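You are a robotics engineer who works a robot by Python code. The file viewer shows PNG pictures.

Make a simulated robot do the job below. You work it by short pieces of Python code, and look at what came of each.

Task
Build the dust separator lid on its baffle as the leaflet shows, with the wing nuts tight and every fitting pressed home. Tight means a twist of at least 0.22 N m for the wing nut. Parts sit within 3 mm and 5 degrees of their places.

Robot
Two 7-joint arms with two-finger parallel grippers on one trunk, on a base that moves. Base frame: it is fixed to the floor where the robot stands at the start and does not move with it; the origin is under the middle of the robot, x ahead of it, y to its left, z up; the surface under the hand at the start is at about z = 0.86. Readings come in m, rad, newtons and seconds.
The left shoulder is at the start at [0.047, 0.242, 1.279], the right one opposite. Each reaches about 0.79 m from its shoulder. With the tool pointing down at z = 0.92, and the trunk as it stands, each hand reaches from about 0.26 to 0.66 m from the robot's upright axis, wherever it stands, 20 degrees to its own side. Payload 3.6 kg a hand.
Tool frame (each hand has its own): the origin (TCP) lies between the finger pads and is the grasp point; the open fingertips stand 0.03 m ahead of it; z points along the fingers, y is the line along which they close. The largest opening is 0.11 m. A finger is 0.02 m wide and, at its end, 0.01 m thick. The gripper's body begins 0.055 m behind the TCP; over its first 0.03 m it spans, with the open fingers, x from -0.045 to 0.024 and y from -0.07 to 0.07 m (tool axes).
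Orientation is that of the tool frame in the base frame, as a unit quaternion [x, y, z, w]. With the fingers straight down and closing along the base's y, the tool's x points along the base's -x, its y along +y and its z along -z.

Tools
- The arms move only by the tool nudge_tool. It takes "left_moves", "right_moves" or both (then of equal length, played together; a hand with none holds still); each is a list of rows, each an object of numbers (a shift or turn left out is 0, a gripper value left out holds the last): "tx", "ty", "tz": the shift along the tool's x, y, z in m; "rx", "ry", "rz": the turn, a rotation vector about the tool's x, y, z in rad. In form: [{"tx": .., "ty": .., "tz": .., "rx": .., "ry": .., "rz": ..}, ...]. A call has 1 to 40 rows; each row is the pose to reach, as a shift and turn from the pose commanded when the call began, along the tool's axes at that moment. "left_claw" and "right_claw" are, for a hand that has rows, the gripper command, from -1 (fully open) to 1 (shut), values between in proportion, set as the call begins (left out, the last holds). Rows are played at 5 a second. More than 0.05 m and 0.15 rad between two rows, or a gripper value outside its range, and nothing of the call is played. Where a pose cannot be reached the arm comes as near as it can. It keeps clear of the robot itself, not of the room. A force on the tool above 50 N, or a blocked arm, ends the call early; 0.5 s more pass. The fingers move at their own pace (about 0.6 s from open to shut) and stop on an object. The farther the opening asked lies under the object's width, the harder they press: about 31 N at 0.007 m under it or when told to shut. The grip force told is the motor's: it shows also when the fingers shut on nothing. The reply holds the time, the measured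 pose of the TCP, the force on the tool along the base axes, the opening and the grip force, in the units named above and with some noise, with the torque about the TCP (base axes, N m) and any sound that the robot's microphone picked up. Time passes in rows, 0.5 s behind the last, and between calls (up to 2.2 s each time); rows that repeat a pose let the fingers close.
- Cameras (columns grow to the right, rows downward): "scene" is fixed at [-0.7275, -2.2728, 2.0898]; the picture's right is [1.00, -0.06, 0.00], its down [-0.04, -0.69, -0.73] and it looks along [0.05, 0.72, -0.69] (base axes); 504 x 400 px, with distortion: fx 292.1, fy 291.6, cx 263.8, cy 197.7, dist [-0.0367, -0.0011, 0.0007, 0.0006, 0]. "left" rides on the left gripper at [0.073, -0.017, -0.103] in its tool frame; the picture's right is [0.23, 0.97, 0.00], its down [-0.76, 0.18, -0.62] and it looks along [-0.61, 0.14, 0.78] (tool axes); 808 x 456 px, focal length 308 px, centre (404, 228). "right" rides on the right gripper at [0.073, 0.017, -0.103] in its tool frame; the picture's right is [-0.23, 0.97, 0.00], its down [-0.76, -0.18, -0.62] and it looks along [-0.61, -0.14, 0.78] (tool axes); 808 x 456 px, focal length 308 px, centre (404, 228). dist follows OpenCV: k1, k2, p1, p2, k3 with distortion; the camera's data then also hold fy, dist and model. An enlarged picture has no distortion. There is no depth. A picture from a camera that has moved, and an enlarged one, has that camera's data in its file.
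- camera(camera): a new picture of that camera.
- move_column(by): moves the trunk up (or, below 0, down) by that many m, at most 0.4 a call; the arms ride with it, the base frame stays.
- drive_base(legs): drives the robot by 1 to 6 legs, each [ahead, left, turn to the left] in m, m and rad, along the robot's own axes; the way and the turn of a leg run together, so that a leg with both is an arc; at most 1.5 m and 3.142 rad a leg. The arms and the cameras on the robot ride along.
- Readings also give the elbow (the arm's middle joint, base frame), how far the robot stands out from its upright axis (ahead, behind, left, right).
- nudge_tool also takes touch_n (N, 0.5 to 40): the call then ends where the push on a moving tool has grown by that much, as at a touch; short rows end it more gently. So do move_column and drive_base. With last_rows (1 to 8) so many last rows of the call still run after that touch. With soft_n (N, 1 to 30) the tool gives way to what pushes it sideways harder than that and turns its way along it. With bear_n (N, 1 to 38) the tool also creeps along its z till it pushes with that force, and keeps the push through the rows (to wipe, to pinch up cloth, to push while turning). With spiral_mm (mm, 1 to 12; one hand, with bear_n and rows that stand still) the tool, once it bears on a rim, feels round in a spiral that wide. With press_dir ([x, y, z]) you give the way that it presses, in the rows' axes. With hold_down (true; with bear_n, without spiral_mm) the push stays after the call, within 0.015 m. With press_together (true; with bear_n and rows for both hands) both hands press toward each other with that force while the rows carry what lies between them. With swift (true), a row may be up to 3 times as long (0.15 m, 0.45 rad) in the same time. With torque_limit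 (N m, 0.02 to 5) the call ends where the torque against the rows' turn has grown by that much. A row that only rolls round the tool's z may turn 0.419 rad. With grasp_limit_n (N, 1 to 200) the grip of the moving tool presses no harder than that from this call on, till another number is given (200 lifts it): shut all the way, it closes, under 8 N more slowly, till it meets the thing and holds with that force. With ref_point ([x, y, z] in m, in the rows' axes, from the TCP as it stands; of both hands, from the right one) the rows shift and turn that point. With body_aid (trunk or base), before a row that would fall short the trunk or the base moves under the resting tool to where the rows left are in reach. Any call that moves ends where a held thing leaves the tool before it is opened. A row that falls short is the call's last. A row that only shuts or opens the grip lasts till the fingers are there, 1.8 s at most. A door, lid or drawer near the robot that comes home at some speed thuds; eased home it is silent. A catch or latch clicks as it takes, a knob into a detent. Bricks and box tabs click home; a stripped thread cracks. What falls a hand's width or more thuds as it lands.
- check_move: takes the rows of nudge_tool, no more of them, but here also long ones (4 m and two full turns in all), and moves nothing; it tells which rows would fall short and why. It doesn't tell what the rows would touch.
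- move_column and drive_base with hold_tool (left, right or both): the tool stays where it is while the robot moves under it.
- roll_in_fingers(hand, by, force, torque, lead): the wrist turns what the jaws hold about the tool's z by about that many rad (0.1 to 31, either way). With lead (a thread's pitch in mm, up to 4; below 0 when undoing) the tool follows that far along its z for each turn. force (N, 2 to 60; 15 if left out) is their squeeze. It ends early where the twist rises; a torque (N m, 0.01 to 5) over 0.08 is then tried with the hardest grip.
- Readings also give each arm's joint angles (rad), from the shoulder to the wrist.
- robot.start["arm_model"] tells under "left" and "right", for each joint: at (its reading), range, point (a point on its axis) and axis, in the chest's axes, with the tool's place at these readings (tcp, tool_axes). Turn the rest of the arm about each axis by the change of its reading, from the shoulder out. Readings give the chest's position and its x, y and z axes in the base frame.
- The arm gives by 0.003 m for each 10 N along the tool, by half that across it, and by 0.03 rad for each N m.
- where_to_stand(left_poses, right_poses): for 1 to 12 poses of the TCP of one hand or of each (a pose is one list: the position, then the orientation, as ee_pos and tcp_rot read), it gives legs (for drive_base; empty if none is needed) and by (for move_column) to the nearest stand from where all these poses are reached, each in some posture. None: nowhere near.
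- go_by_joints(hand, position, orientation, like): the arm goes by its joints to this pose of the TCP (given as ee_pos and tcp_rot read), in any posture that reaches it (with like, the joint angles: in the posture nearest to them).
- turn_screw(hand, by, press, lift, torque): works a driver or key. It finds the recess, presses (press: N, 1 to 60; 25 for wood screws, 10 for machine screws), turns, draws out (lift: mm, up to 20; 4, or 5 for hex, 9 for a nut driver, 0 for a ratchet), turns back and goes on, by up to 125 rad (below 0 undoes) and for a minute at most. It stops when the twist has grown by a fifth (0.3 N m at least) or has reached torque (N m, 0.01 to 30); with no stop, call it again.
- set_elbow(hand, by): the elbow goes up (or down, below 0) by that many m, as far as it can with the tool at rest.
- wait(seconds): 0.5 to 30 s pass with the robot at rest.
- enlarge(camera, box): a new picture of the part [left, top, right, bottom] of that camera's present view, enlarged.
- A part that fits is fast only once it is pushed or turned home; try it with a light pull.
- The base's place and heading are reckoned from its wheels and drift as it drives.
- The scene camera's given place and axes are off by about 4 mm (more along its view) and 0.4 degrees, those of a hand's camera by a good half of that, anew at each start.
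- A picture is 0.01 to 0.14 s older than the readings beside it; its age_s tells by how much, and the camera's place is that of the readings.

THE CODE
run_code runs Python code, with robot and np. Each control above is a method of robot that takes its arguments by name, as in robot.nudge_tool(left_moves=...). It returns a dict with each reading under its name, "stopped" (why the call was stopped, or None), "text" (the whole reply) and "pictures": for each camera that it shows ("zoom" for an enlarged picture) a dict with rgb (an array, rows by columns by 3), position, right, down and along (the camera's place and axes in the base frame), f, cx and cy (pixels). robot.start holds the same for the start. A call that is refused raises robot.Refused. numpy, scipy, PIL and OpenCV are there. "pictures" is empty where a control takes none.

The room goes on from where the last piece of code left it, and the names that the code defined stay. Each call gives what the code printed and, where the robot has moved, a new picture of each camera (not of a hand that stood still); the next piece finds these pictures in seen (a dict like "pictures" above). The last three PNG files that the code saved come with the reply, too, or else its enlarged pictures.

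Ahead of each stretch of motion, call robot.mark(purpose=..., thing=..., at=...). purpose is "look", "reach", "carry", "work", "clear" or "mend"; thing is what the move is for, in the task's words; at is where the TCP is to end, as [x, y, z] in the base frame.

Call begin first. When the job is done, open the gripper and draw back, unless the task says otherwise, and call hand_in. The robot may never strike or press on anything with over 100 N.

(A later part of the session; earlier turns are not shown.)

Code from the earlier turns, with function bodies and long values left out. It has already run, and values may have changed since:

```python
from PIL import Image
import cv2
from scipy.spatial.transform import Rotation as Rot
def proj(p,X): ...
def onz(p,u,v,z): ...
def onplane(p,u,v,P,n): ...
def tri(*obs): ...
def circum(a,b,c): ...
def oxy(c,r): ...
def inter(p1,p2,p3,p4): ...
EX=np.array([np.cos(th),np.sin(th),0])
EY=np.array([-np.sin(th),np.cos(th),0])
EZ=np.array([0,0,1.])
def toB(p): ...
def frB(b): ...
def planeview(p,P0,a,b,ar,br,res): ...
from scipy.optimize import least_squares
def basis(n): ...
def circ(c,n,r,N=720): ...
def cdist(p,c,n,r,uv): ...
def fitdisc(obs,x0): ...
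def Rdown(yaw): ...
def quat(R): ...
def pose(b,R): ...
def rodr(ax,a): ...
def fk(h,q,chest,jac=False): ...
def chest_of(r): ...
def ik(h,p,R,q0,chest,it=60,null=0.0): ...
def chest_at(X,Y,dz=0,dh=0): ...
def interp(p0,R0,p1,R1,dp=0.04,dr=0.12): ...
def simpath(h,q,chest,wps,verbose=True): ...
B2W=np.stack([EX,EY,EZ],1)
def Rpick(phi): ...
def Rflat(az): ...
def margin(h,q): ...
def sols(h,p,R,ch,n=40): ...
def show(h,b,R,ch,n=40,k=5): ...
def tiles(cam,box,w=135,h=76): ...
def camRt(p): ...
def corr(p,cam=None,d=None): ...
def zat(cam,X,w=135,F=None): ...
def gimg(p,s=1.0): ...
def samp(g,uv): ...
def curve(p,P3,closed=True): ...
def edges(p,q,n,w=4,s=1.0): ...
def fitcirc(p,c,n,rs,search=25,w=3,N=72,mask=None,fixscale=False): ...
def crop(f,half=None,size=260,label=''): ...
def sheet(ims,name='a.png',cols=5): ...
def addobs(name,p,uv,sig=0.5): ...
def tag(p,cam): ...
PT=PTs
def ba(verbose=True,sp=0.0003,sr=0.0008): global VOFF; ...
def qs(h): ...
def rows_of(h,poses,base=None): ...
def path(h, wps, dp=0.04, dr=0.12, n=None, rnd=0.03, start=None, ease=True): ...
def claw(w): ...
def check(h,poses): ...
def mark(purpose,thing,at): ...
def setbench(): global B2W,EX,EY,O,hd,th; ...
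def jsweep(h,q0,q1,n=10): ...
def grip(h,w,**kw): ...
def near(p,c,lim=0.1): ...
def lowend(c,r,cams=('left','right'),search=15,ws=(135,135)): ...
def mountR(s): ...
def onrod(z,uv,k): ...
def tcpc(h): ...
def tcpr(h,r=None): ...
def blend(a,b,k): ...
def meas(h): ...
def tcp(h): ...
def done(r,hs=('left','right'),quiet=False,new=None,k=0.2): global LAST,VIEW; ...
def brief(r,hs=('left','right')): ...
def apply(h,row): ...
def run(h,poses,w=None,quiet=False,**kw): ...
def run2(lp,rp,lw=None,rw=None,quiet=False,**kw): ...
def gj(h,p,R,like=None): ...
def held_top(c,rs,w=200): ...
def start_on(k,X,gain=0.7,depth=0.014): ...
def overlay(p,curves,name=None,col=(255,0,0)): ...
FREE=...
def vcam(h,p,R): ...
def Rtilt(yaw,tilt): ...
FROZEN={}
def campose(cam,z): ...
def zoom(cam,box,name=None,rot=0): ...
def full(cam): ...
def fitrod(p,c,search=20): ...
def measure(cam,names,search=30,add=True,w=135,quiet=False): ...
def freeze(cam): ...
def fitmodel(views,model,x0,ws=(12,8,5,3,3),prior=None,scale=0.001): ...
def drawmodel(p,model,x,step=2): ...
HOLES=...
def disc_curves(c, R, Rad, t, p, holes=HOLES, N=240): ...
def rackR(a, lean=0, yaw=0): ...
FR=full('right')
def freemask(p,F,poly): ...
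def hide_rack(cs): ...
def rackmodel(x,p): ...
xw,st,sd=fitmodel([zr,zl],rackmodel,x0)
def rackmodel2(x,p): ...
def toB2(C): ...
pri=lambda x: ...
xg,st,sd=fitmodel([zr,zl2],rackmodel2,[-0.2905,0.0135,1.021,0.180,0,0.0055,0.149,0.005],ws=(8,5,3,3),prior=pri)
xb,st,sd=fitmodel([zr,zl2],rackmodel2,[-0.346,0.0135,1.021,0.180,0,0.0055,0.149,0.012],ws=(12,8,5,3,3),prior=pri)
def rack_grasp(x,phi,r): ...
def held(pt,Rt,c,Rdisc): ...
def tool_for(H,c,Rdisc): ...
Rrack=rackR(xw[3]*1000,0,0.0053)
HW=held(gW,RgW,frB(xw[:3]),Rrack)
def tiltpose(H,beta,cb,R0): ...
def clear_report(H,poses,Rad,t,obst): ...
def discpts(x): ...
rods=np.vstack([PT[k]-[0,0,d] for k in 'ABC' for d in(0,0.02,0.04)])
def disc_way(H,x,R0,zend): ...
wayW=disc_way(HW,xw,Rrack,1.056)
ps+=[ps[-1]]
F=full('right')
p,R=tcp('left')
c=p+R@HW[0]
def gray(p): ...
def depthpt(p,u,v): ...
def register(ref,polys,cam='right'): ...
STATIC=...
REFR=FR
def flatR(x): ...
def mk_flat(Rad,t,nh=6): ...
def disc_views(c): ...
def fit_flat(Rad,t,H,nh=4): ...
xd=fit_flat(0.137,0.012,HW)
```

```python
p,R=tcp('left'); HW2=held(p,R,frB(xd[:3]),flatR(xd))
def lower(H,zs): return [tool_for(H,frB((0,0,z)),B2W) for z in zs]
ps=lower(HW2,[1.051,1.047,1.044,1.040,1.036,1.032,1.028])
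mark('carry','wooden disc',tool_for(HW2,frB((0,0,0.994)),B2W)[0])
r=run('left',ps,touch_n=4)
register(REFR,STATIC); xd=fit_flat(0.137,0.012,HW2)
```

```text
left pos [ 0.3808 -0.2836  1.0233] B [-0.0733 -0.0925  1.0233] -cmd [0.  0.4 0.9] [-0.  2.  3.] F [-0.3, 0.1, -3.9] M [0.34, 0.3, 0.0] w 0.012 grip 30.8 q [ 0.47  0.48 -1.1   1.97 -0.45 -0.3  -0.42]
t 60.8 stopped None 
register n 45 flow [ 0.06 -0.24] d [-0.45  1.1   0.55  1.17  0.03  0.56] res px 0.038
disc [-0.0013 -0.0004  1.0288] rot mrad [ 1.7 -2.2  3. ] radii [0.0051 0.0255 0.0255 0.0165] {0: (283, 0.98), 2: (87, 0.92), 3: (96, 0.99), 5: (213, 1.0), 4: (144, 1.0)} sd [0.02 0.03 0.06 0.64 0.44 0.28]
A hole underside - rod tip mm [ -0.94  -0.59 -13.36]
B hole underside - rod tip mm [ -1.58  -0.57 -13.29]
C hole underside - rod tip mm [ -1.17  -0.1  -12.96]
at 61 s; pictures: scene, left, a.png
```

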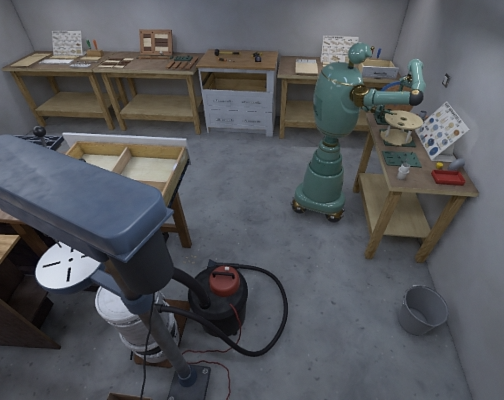

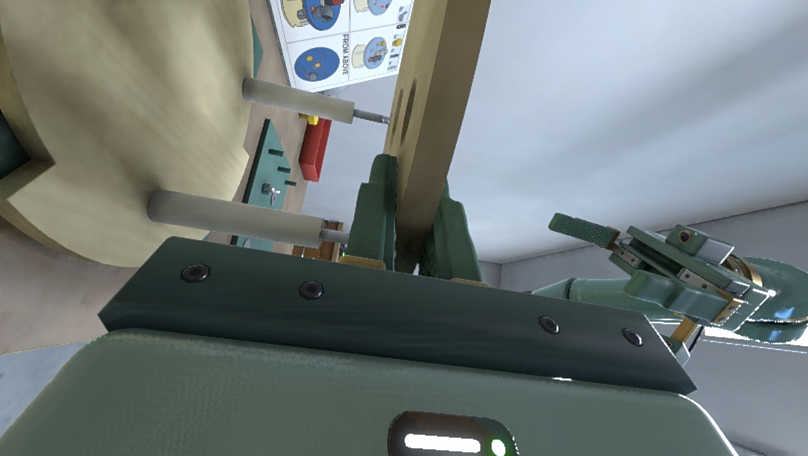

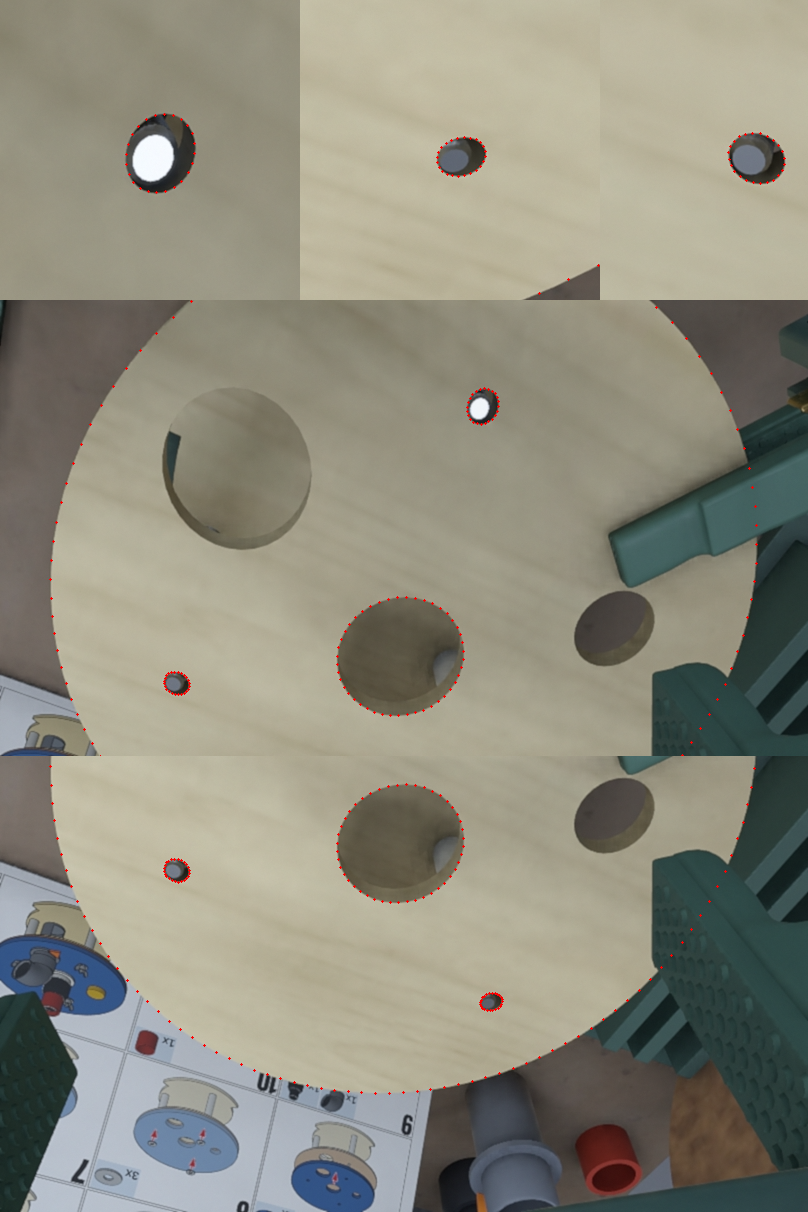

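```python
p,R=tcp('left'); sh=0.0007*EX+0.0002*EY
r=run('left',path('left',[(p+sh+[0,0,0.9935-xd[2]],R)],dp=0.01))
register(REFR,STATIC); xd=fit_flat(0.137,0.012,HW2)
def box(x,y,z,s=0.012):
    g=[np.linspace(a,b,max(2,int(np.ceil((b-a)/s))+1)) for a,b in(x,y,z)]; G=np.stack(np.meshgrid(*g),-1).reshape(-1,3)
    on=np.zeros(len(G),bool)
    for j,(a,b) in enumerate((x,y,z)): on|=np.isclose(G[:,j],a)|np.isclose(G[:,j],b)
    return G[on]
def handcloud(h,w):
    s=1 if h=='right' else -1; fg=[]
    for sg in(1,-1):
        for z,t in(((0,0.03),0.010),((-0.055,0),0.016)): fg.append(box((-0.01,0.01),tuple(sorted((sg*w/2,sg*(w/2+t)))),z,0.008))
    body=[box((-0.045,0.024),(-0.07,0.07),(-0.085,-0.055)),box((-0.045,0.045),(-0.05,0.05),(-0.22,-0.085),0.015),box((0.04,0.10),(s*0.017-0.03,s*0.017+0.03),(-0.14,-0.085))]
    return np.vstack(fg),np.vstack(body)
from scipy.spatial import cKDTree
def clearance(h,poses,w,obst,extra=None):
    fg,bd=handcloud(h,w); out={}
    for k,Q in obst.items():
        T=cKDTree(Q); a=[T.query(p+fg@R.T)[0].min() for p,R in poses]; b=[T.query(p+bd@R.T)[0].min() for p,R in poses]
        s='%s: fingers %.3f@%d body %.3f@%d'%(k,min(a),np.argmin(a),min(b),np.argmin(b))
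        if extra is not None: c=[T.query(p+extra@R.T)[0].min() for p,R in poses]; s+=' load %.3f@%d'%(min(c),np.argmin(c))
        print(s)
def discpts(x): return np.vstack([circ(frB(x[:3])-f*x[7]*EX,EX,r,120) for r in np.linspace(0.02,x[6],20) for f in (0,1)])
def flatpts(Rad,z): return np.vstack([circ(frB((0,0,z)),EZ,r,120) for r in np.linspace(0.02,Rad,20)])
phiG=np.radians(40); gG,RgG,cG=rack_grasp(xg,phiG,0.152); RrackG=rackR(0.180*1000,0,0.0053); HG=held(gG,RgG,frB(xg[:3]),RrackG)
p,R=tcp('left'); out=(p-0.062*R[:,2],R); pre=(gG-0.042*RgG[:,2],RgG)
mid=blend(out,pre,0.5); mid=(mid[0]+B2W@[0.025,-0.015,0.03],mid[1])
wayG0=[out,mid,pre,(gG,RgG)]
ps=path('left',wayG0,dp=0.03,dr=0.11,rnd=0.02); print(len(ps))
clearance('left',ps[3:-4],0.035,dict(gask=discpts(xg),blue=discpts(xb),wood=flatpts(0.137,0.99),rh=tcp('right')[0]+np.vstack(handcloud('right',0.11))@tcp('right')[1].T))
clearance('left',ps[-5:],0.035,dict(gask=discpts(xg),blue=discpts(xb)))
check('left',ps);
```

```text
left pos [ 0.3804 -0.2843  0.9872] B [-0.0726 -0.0928  0.9872] -cmd [-0.4  0.4  0.1] [-0.  1.  2.] F [0.5, -0.4, -3.7] M [0.33, 0.33, 0.04] w 0.012 grip 30.8 q [ 0.36  0.42 -1.02  1.86 -0.58 -0.15 -0.46]
t 62.1 stopped None 
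register n 45 flow [ 0.13 -0.21] d [-0.49  0.89  0.42  0.9   0.09  0.43] res px 0.035
disc [-0.0004 -0.0007  0.993 ] rot mrad [ 1.7 -2.5  2.5] radii [0.0051 0.0255 0.0255 0.0165] {0: (303, 0.99), 2: (85, 0.8), 3: (74, 0.95), 5: (203, 1.0), 4: (132, 0.84)} sd [0.03 0.04 0.07 0.77 0.53 0.36]
A hole underside - rod tip mm [ -0.08  -0.82 -49.17]
B hole underside - rod tip mm [ -0.66  -0.75 -49.13]
C hole underside - rod tip mm [ -0.25  -0.36 -48.75]
19
gask: fingers 0.007@11 body 0.012@2
blue: fingers 0.059@11 body 0.054@3
wood: fingers 0.024@0 body 0.109@0
rh: fingers 0.177@5 body 0.179@6
gask: fingers 0.007@0 body 0.058@4
blue: fingers 0.019@4 body 0.058@4
check: every row is in reach
at 62 s; pictures: scene, left, a.png
```

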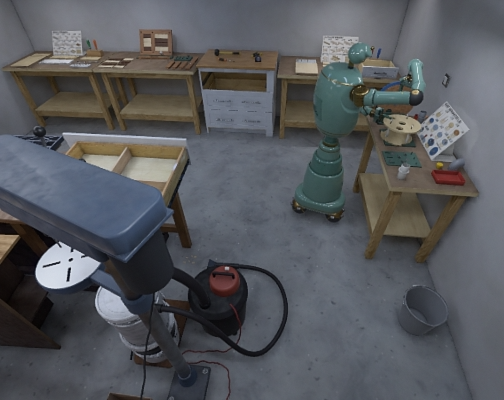

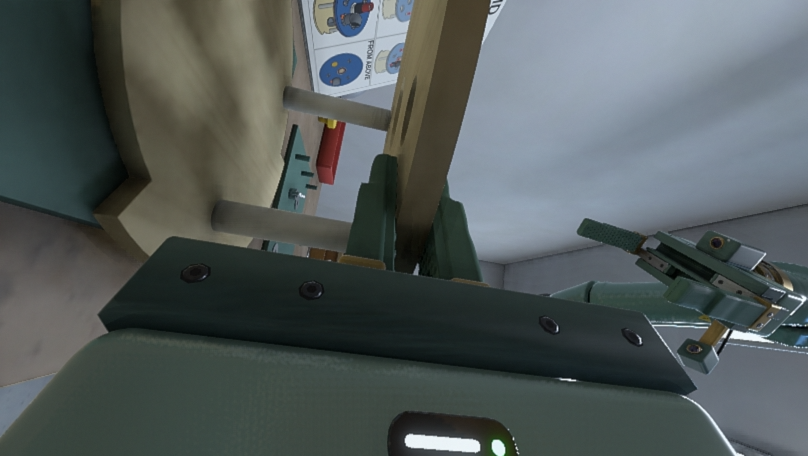

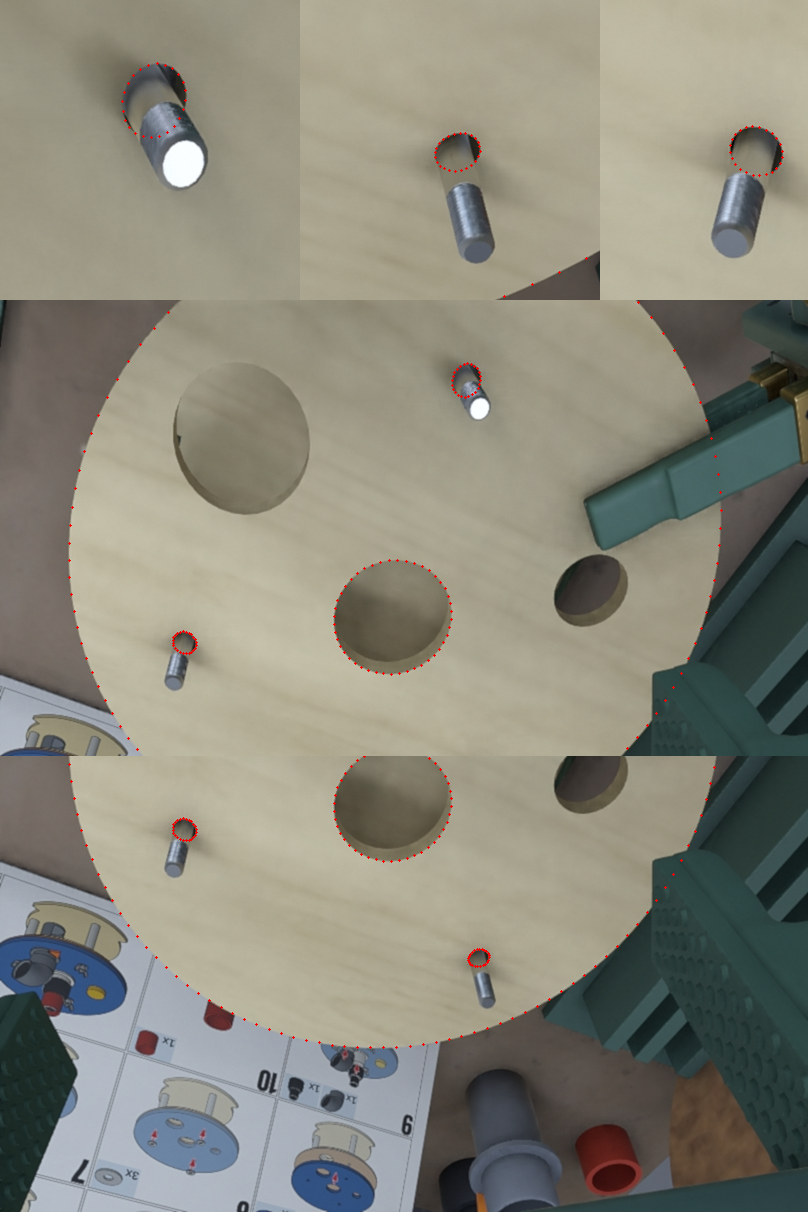

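```python
p,R=tcp('left'); p=p+[0,0,-0.001]; d=B2W@np.array([np.cos(np.radians(258)),np.sin(np.radians(258)),0])
out=(p+0.066*d,R); pre=(gG-0.055*RgG[:,2],RgG)
mid=blend(out,pre,0.5); mid=(mid[0]+B2W@[0.015,-0.012,0.035],mid[1])
ps=path('left',[out,mid,pre],dp=0.03,dr=0.11,rnd=0.02,start=(p,R)); ps2=path('left',[(gG,RgG)],dp=0.018,start=ps[-1]); print(len(ps),len(ps2))
clearance('left',ps,0.035,dict(gask=discpts(xg),blue=discpts(xb)))
clearance('left',ps[3:],0.035,dict(wood=flatpts(0.137,0.99)))
r=check('left',ps+ps2)
if r['text'].startswith('every'):
    mark('clear','wooden disc',out[0])
    run('left',[(p,R)]*3+ps,w=0.035)
    register(REFR,STATIC)
    F=full('left'); Image.fromarray(overlay(F,[C[v][::2] for C,v in disc_curves(frB(xg[:3]),RrackG,0.149,0.005,F) if v.any()])).save('b.png')
    i1,o1=measure('right',['A','B','C'],8,add=False)
```

```text
18 5
gask: fingers 0.018@14 body 0.030@6
blue: fingers 0.037@17 body 0.069@7
wood: fingers 0.022@0 body 0.107@0
check: every row is in reach
left pos [ 0.3908 -0.0634  1.1809] B [-0.2919 -0.121   1.1809] -cmd [-0.6  0.   0.1] [-0. -1.  1.] F [-0.1, -0.4, 0.1] M [0.01, 0.0, 0.02] w 0.0349 grip 0.1 q [ 1.9   0.96 -1.63  2.34  1.57 -1.53 -1.48]
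t 67.4 stopped None 
register n 45 flow [ 0.06 -0.25] d [-0.08  0.94  0.22  0.89 -0.18  0.35] res px 0.038
right A px [-0.2  0.2] r [3.] inl 1.00 d mm [ 0.03 -0.02]
right B px [ 0.3 -0.2] r [3.] inl 0.71 d mm [-0.08  0.05]
right C px [-0.3  0.3] r [3.] inl 0.76 d mm [ 0.07 -0.04]
at 67 s; pictures: scene, left, b.png
```

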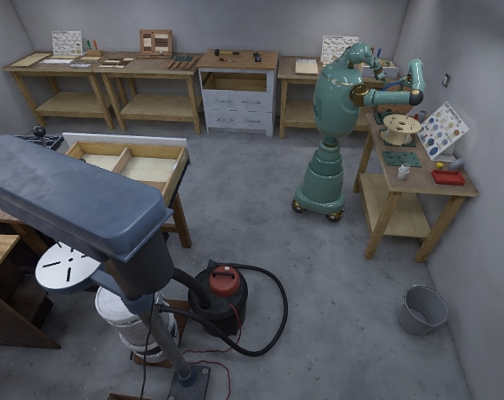

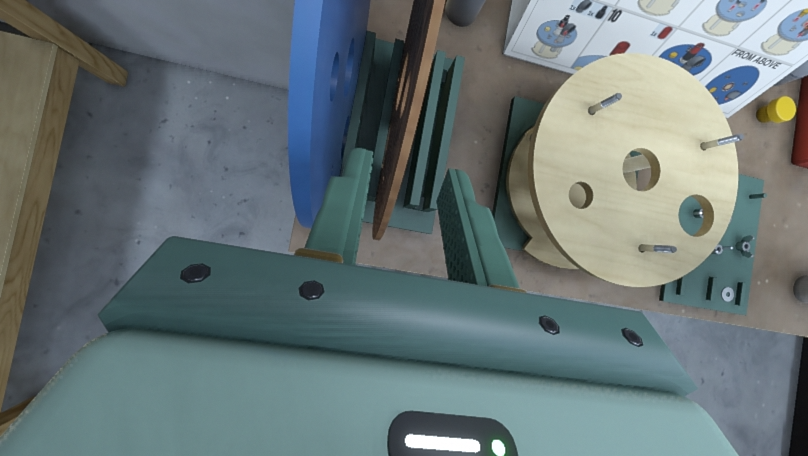

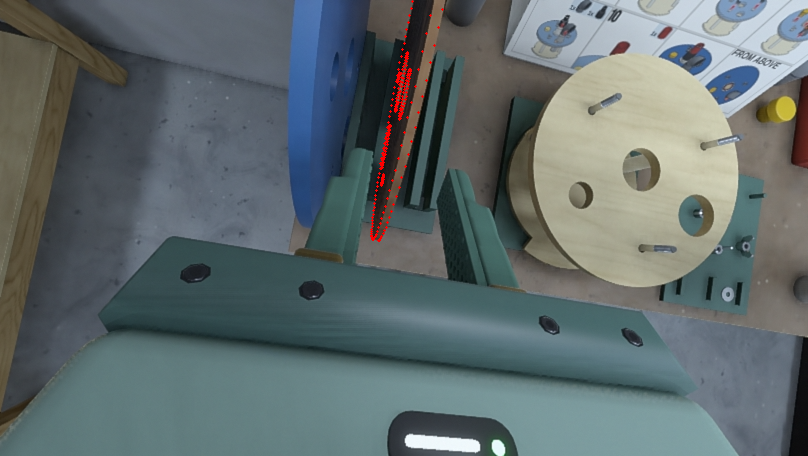

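```python
def fit_rest(Rad,t,z,nh=6,name='a.png',x0=None):
    x0=np.r_[0,0,z,0,0,0,0.0051,0.0255,0.0255,0.0165] if x0 is None else x0
    vs=disc_views(frB(x0[:3])); base=mk_flat(Rad,t,nh)
    def model(x,p):
        cs=base(x,p)
        for j,k in zip((2,3,4),'ABC'):   # leave out the arc that the rod hides
            C,v=cs[j]; d=p['position']-PT[k]; d[2]=0; d/=np.linalg.norm(d); e=C-C.mean(0); cs[j]=(C,v&((e@d)/np.linalg.norm(e,axis=1)>-0.3))
        return cs
    sg=np.r_[0.003,0.003,0.003,0.01,0.01,0.01,0.0001,0.001,0.001,0.001]
    x,st,sd=fitmodel(vs[3:],model,x0,ws=(10,6,3),prior=lambda x:(x-x0)/sg)
    x,st,sd=fitmodel(vs,model,x,ws=(6,4,3,3),prior=lambda x:(x-x0)/sg)
    print('rest',x[:3],'rot mrad',(x[3:6]*1000).round(1),'radii',x[6:],st)
    ims=[drawmodel(v,model,x,2) for v in vs]; Image.fromarray(np.vstack([np.hstack([i[78:378,254:554] for i in ims[:3]])[:,:808],ims[3],ims[4]])).save(name)
    return x
xwr=fit_rest(0.137,0.012,0.992,4)
for k,(r_,a,hr) in list(HOLES.items())[3:]:
    c=frB(xwr[:3])+flatR(xwr)@np.array([r_*np.cos(np.radians(a)),r_*np.sin(np.radians(a)),0]); z=zat('right',c,135); f=fitcirc(z,c,EZ,[hr],10,N=120)
    d=flatR(xwr).T@(onz(z,*f['uv'],c[2])-frB(xwr[:3])); print(k,d,np.linalg.norm(d),np.degrees(np.arctan2(d[1],d[0])),f['r'],f['inl'])
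mark('reach','gasket',gG)
run('left',path('left',[(gG,RgG)],dp=0.018)); grip('left',0.0)
wayG=disc_way(HG,xg,RrackG,1.049)
mark('carry','gasket',wayG[0][0])
run('left',path('left',[wayG[0]],dp=0.025))
F=full('right'); p,R=tcp('left'); c=p+R@HG[0]
Image.fromarray(overlay(F,[C[v][::2] for C,v in disc_curves(c,R@HG[1],0.149,0.005,F) if v.any()])).save('b.png')
```

```text
rest [-0.0004 -0.0006  0.9925] rot mrad [-1.8  1.3  4.1] radii [0.0051 0.0255 0.0255 0.0165] {0: (312, 1.0), 2: (58, 0.93), 3: (58, 1.0), 5: (204, 1.0), 4: (87, 1.0)}
c [-0. -0. -0.] 4.0037405990671254e-05 -132.40074422696355 [0.0256] 1.0
in [ 0.0833 -0.0389 -0.    ] 0.09197373496703973 -25.02240298623645 [0.0256] 0.8666666666666667
pl [-0.0721 -0.045  -0.    ] 0.08500414505001647 -148.02893478292683 [0.0156] 1.0
left pos [ 0.426  -0.069   1.1388] B [-0.2925 -0.0854  1.1388] -cmd [-0.3  0.3  0.1] [-0. -0.  2.] F [-0.2, -0.1, -0.7] M [-0.02, 0.02, -0.01] w 0.0349 grip 0.0 q [ 1.77  0.89 -1.66  2.22  1.4  -1.45 -1.53]
t 69.0 stopped None 
left pos [ 0.4264 -0.0695  1.1395] B [-0.292  -0.0849  1.1395] -cmd [ 0.1 -0.2  0.7] [-0. -1.  1.] F [-0.1, -0.3, -0.3] M [0.0, -0.05, 0.0] w 0.0039 grip 31.1 q [ 1.77  0.89 -1.66  2.22  1.4  -1.45 -1.53]
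t 69.6 stopped None 
left pos [ 0.4253 -0.0694  1.2396] B [-0.292  -0.086   1.2396] -cmd [-1.1  0.   1. ] [-0.  5.  1.] F [1.0, -0.3, -1.8] M [0.01, 0.16, 0.0] w 0.004 grip 31.2 q [ 1.99  0.86 -1.58  2.15  1.75 -1.56 -1.59]
t 71.2 stopped None
at 71 s; pictures: scene, left, a.png, b.png
```

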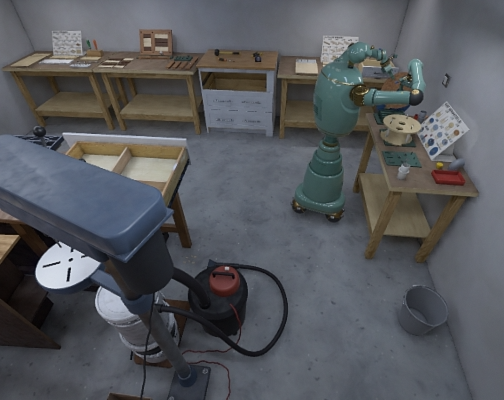

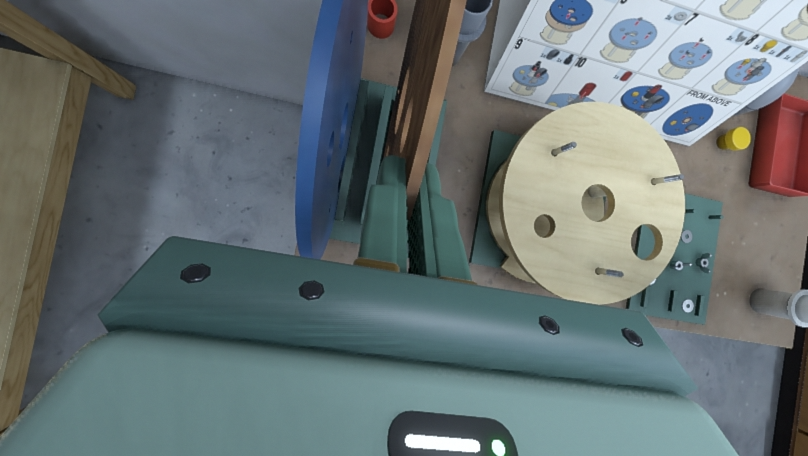

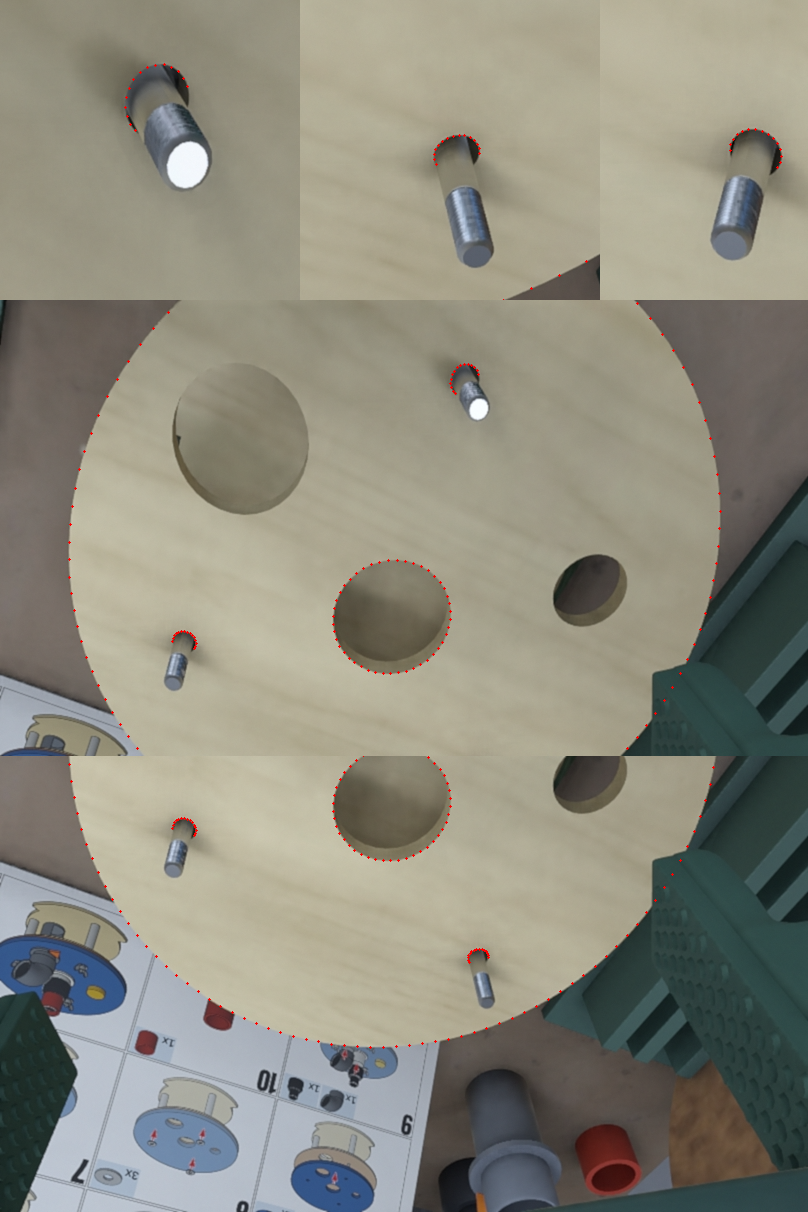

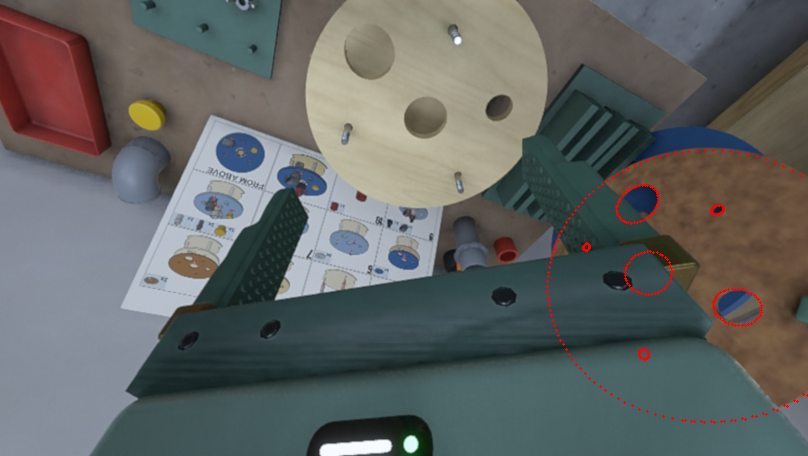

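```python
HOLES['pl']=(0.085,-148,0.0155)
def disc_way(H,x,R0,zend):
    X0,Y0,z0=x[:3]
    return [tiltpose(H,0,(X0,Y0,z0+0.10),R0),tiltpose(H,0.25,(X0+0.045,Y0-0.005,1.178),R0),tiltpose(H,0.5,(X0*0.6,0.004,1.18),R0),tiltpose(H,0.78,(X0*0.32,0,1.14),R0),tiltpose(H,1,(-0.015,0,zend+0.04),R0),tiltpose(H,1,(0,0,zend),R0)]
def loadpts(H,Rad): return H[0]+np.vstack([circ(np.zeros(3),EZ,r,90) for r in np.linspace(0.02,Rad,12)])@H[1].T
def rhcloud(): p,R=tcp('right'); return p+np.vstack(handcloud('right',0.11))@R.T
wayG=disc_way(HG,xg,RrackG,1.048)
ps=path('left',wayG[1:],dp=0.032,dr=0.10); ps+=[ps[-1]]
clearance('left',ps[:-3],0.005,dict(blue=discpts(xb),wood=flatpts(0.137,0.992),rods=rods,rh=rhcloud()),loadpts(HG,0.149))
r=check('left',ps)
```

```text
blue: fingers 0.074@0 body 0.004@14 load 0.058@0
wood: fingers 0.073@16 body 0.082@16 load 0.057@5
rods: fingers 0.122@16 body 0.177@16 load 0.044@7
rh: fingers 0.151@15 body 0.175@16 load 0.102@12
check: every row is in reach
at 71 s; pictures: scene
```

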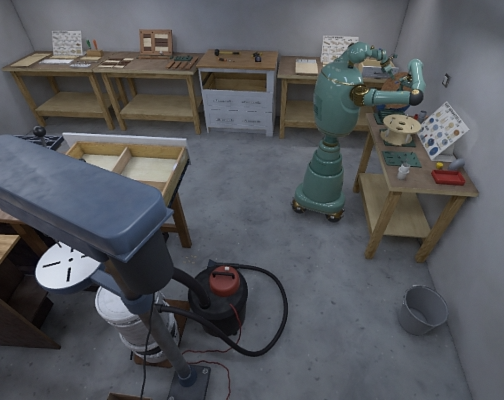

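```python
H=HG;R0=RrackG
wayG=[None,tiltpose(H,0.22,(-0.235,0.008,1.175),R0),tiltpose(H,0.48,(-0.145,0.0,1.18),R0),tiltpose(H,0.72,(-0.045,-0.01,1.15),R0),tiltpose(H,0.95,(0.0,-0.005,1.095),R0),tiltpose(H,1,(0,0,1.065),R0),tiltpose(H,1,(0,0,1.048),R0)]
ps=path('left',wayG[1:],dp=0.032,dr=0.10); ps+=[ps[-1]]
clearance('left',ps[:-3],0.005,dict(blue=discpts(xb),wood=flatpts(0.137,0.992),rods=rods,rh=rhcloud()),loadpts(HG,0.149))
clearance('left',ps[-3:]+lower(HG,[1.02,1.005]),0.005,dict(blue=discpts(xb)))
r=check('left',ps)
```

```text
blue: fingers 0.076@0 body 0.042@13 load 0.061@0
wood: fingers 0.073@15 body 0.077@15 load 0.049@4
rods: fingers 0.110@15 body 0.168@15 load 0.035@6
rh: fingers 0.114@12 body 0.150@12 load 0.079@11
blue: fingers 0.179@0 body 0.056@0
check: every row is in reach
at 71 s; pictures: scene
```

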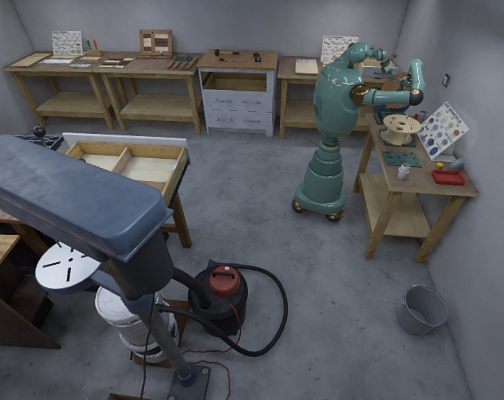

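```python
mark('carry','gasket',ps[-1][0])
run('left',ps)
register(REFR,STATIC); xd=fit_flat(0.149,0.005,HG)
```

```text
left pos [ 0.3818 -0.2396  1.0459] B [-0.1168 -0.0992  1.0459] -cmd [-1.4  0.6  0.4] [5. 1. 2.] F [-0.2, -0.7, -1.9] M [0.18, 0.08, 0.06] w 0.004 grip 30.8 q [ 0.69  0.7  -1.19  1.98  0.31  0.   -1.07]
t 75.8 stopped None 
register n 45 flow [ 0.1  -0.26] d [-0.39  0.89  0.27  0.78  0.09  0.38] res px 0.041
disc [0.0004 0.0002 1.0465] rot mrad [-2.7 10.4 -0.2] radii [0.0051 0.0255 0.0255 0.0165] {2: (95, 0.92), 0: (163, 0.59), 3: (96, 0.53), 4: (144, 1.0), 5: (199, 0.95)} sd [0.04 0.06 0.14 1.43 0.74 0.48]
A hole underside - rod tip mm [ 0.33 -0.06 11.51]
B hole underside - rod tip mm [ 0.16  0.26 12.1 ]
C hole underside - rod tip mm [ 0.54  0.22 10.51]
at 76 s; pictures: scene, left, a.png
```

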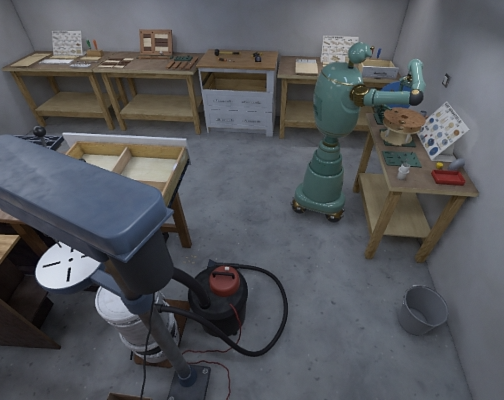

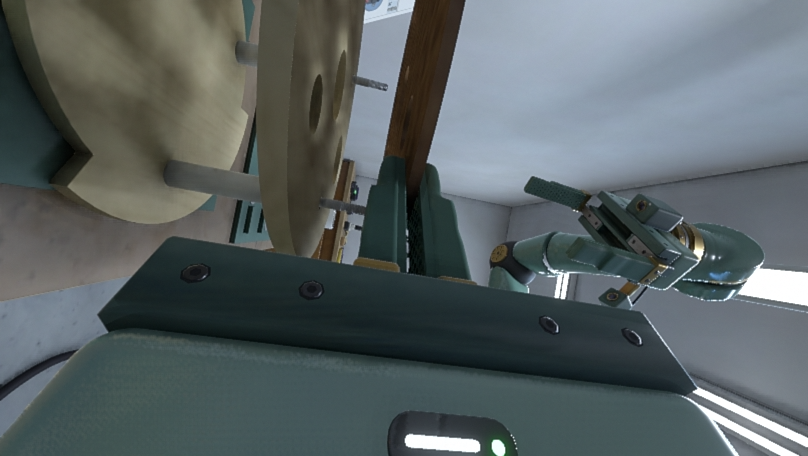

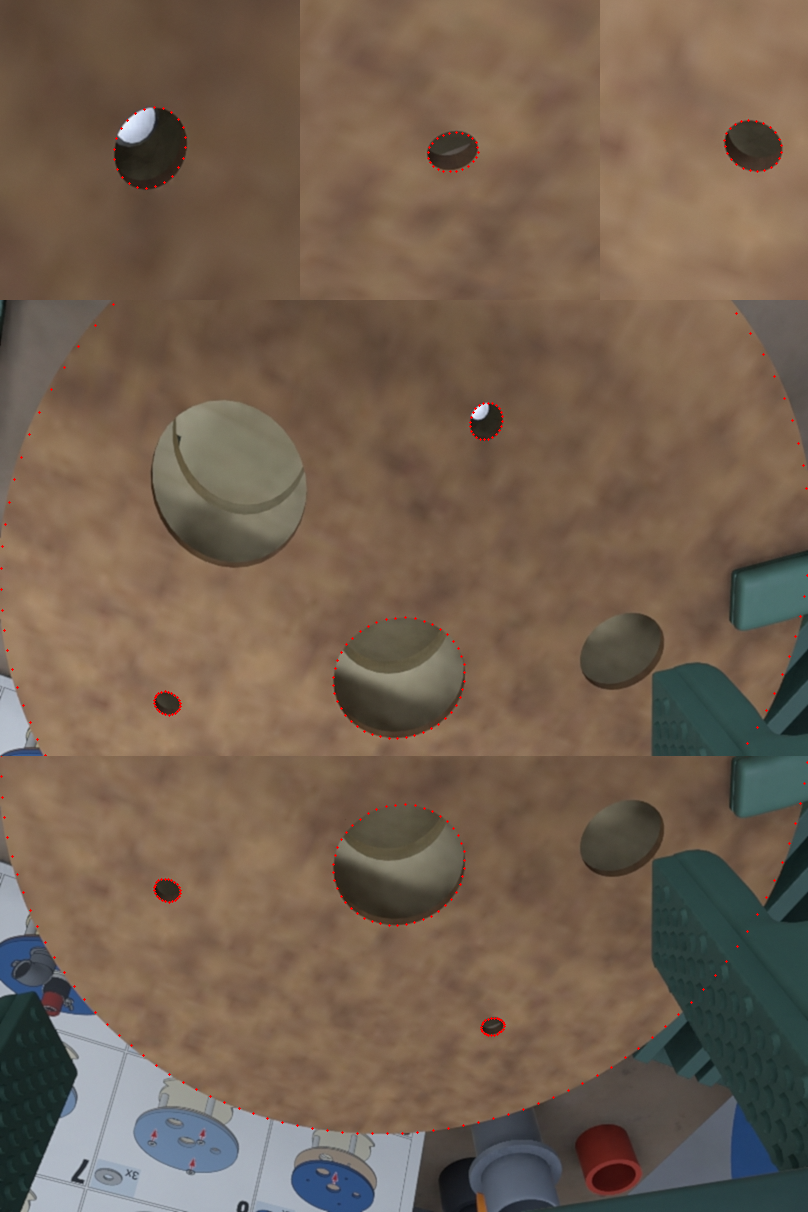

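```python
p,R=tcp('left'); HG2=held(p,R,frB(xd[:3]),B2W@Rot.from_rotvec(xd[3:6]*0.5).as_matrix())
ps=lower(HG2,np.r_[1.043,1.040,np.arange(1.036,1.009,-0.0045),1.0085])
mark('carry','gasket',ps[-1][0])
r=run('left',ps,touch_n=3)
register(REFR,STATIC); xd=fit_rest(0.149,0.005,1.008,4)
```

```text
left pos [ 0.3834 -0.2399  1.0074] B [-0.1168 -0.0975  1.0074] -cmd [ 0.3 -0.   0.5] [1. 1. 0.] F [0.1, -0.8, -1.3] M [0.21, 0.06, 0.0] w 0.004 grip 30.7 q [ 0.63  0.66 -1.2   1.87  0.24  0.12 -1.13]
t 78.3 stopped None 
register n 45 flow [ 0.08 -0.26] d [-0.31  0.94  0.3   0.88  0.04  0.39] res px 0.038
rest [ 0.0002 -0.0002  1.011 ] rot mrad [-5.2 -1.1  2.9] radii [0.0044 0.0254 0.0255 0.0165] {2: (48, 0.38), 0: (252, 0.96), 3: (50, 0.76), 5: (220, 0.98), 4: (82, 0.29)}
at 78 s; pictures: scene, left, a.png
```

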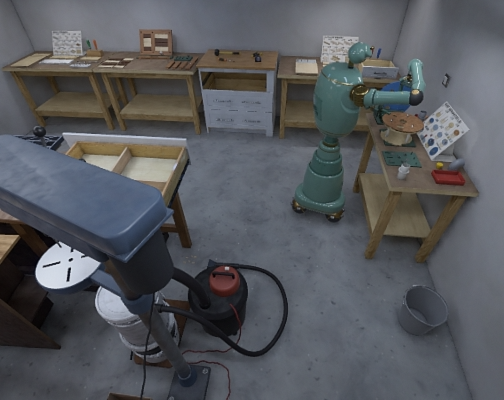

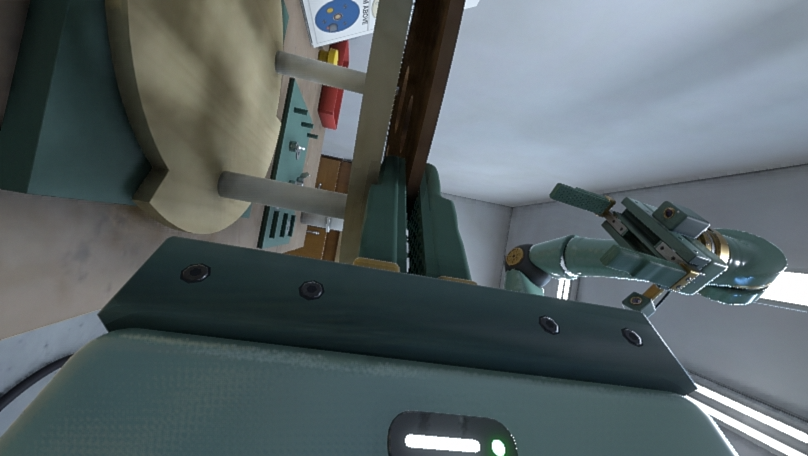

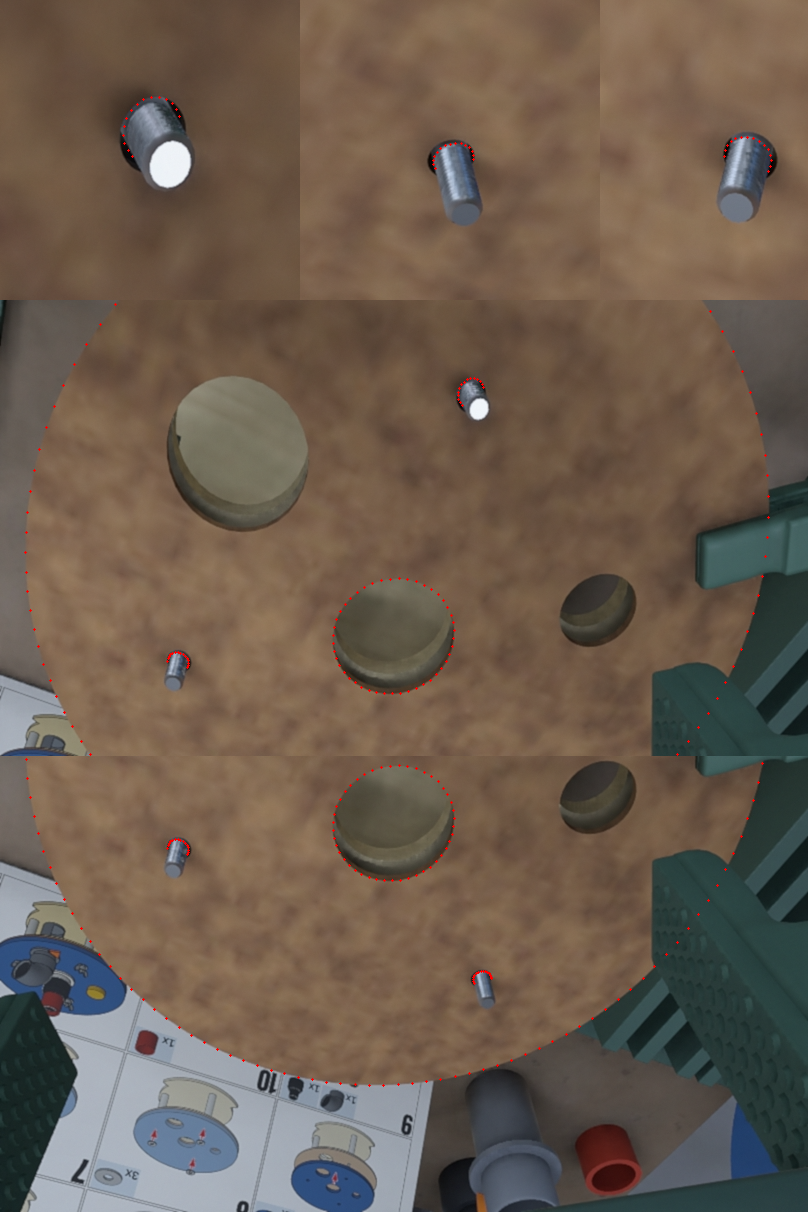

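```python
phiB=np.radians(40); gB,RgB,cB=rack_grasp(xb,phiB,0.129); HB=held(gB,RgB,frB(xb[:3]),RrackG)
p,R=tcp('left'); zt=R[:,2]*[1,1,0]; d=B2W@np.array([np.cos(np.radians(250)),np.sin(np.radians(250)),0])
up=np.array([0,0,0.0007]); dn=np.array([0,0,-0.0108])
seq=[(p+up,R)]*3+[(p+up-s*zt,R) for s in(0.006,0.013,0.019,0.019)]+[(p-0.019*zt+dn*k,R) for k in(0.5,1,1)]+[(p-0.019*zt+dn+s*d,R) for s in(0.007,0.016,0.026)]
mark('clear','gasket',seq[-1][0])
run('left',seq,w=0.009)
register(REFR,STATIC); xgr=fit_rest(0.149,0.005,0.9975,4)
out=tcp('left'); pre=(gB-0.08*RgB[:,2],RgB)
mid=blend(out,pre,0.5); mid=(mid[0]+B2W@[0.035,-0.025,0.045],mid[1])
ps=path('left',[mid,pre],dp=0.032,dr=0.11,rnd=0.03); ps2=path('left',[(gB,RgB)],dp=0.02,start=ps[-1]); print(len(ps),len(ps2))
clearance('left',ps,0.04,dict(blue=discpts(xb),gask=flatpts(0.149,0.995)))
r=check('left',ps+ps2)
```

```text
left pos [ 0.3507 -0.2098  0.9958] B [-0.1408 -0.135   0.9958] -cmd [-0.3  0.5 -0.2] [1. 1. 0.] F [0.2, 0.3, 0.0] M [0.0, 0.03, 0.03] w 0.0082 grip 0.0 q [ 0.52  0.77 -1.16  1.95  0.2   0.18 -1.16]
t 82.2 stopped None 
register n 45 flow [ 0.1  -0.24] d [-0.18  0.74  0.28  0.62 -0.19  0.24] res px 0.034
rest [-0.0006 -0.0017  0.9995] rot mrad [-2.1  1.6 -1.1] radii [0.0054 0.0254 0.0255 0.0165] {2: (32, 0.19), 0: (255, 0.98), 3: (58, 0.81), 5: (189, 0.91), 4: (78, 0.5)}
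16 6
blue: fingers 0.023@12 body 0.016@2
gask: fingers 0.023@0 body 0.105@0
check: every row is in reach
at 82 s; pictures: scene, left, a.png
```

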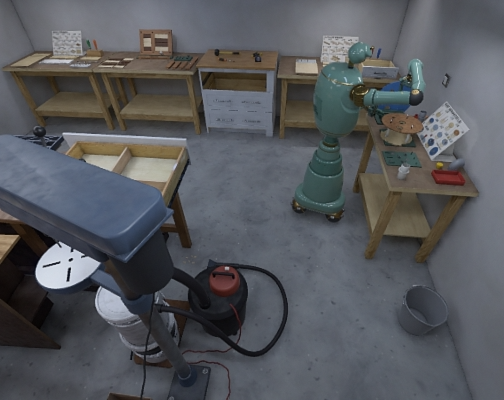

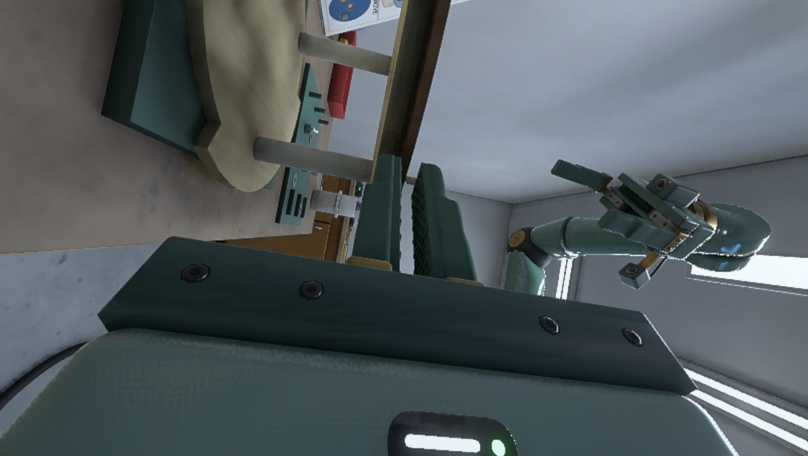

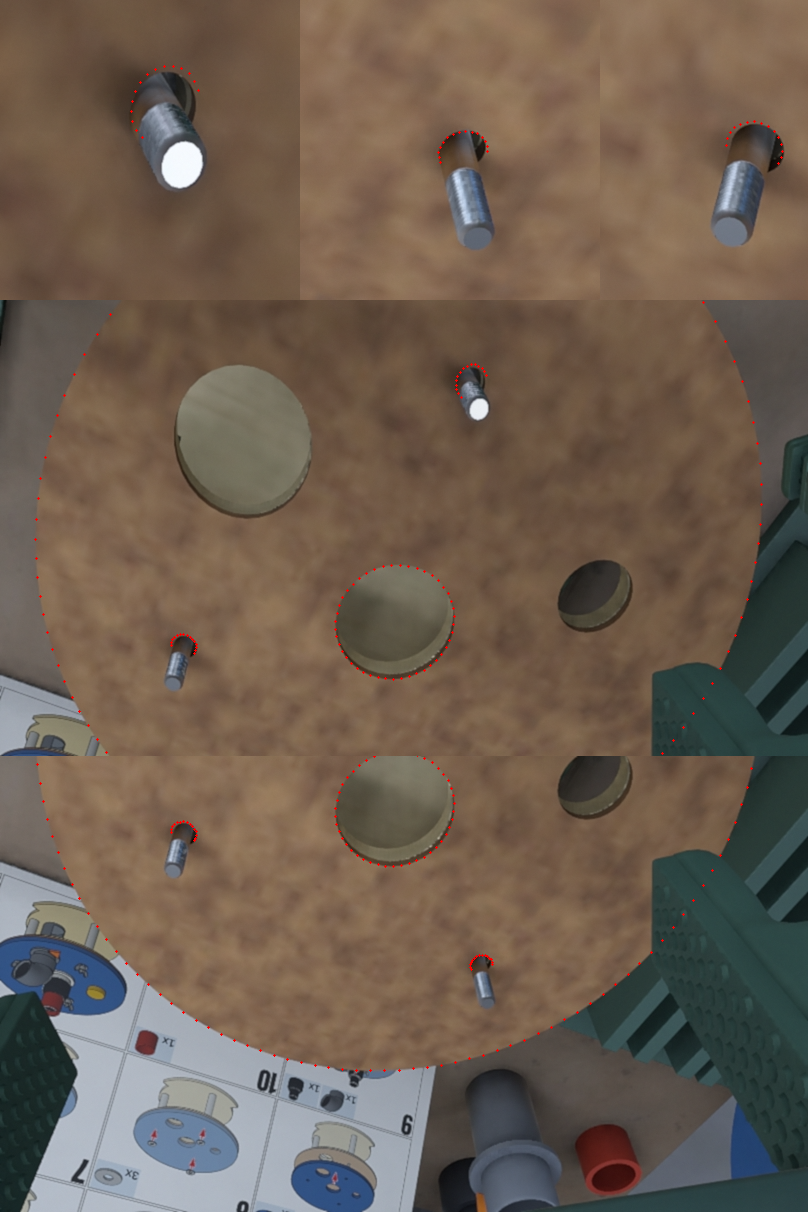

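```python
xgr=fit_rest(0.150,0.005,0.9975,4,name='b.png')
for off in ([0.035,-0.025,0.045],[0.06,-0.03,0.05],[0.07,-0.03,0.07]):
    mid=blend(out,pre,0.42); mid=(mid[0]+B2W@off,mid[1]); m2=blend(out,pre,0.85); m2=(m2[0]+B2W@[0.005,-0.012,0.03],m2[1])
    ps=path('left',[mid,m2,pre],dp=0.032,dr=0.11,rnd=0.03); print(off,len(ps))
    clearance('left',ps,0.04,dict(blue=discpts(xb),gask=flatpts(0.15,0.995),rh=rhcloud())); check('left',ps+ps2)
```

```text
rest [-0.0012 -0.0009  0.9973] rot mrad [-1.8  2.   0.9] radii [0.0051 0.0256 0.0255 0.0165] {2: (45, 0.73), 0: (256, 0.98), 3: (57, 0.89), 5: (189, 0.91), 4: (87, 1.0)}
[0.035, -0.025, 0.045] 16
blue: fingers 0.032@14 body 0.019@2
gask: fingers 0.021@0 body 0.104@0
rh: fingers 0.183@5 body 0.209@5
check: every row is in reach
[0.06, -0.03, 0.05] 16
blue: fingers 0.032@14 body 0.027@1
gask: fingers 0.020@0 body 0.103@0
rh: fingers 0.165@5 body 0.191@6
check: every row is in reach
[0.07, -0.03, 0.07] 16
blue: fingers 0.032@14 body 0.029@1
gask: fingers 0.019@0 body 0.102@0
rh: fingers 0.148@5 body 0.180@5
check: every row is in reach
at 82 s; pictures: scene, b.png
```

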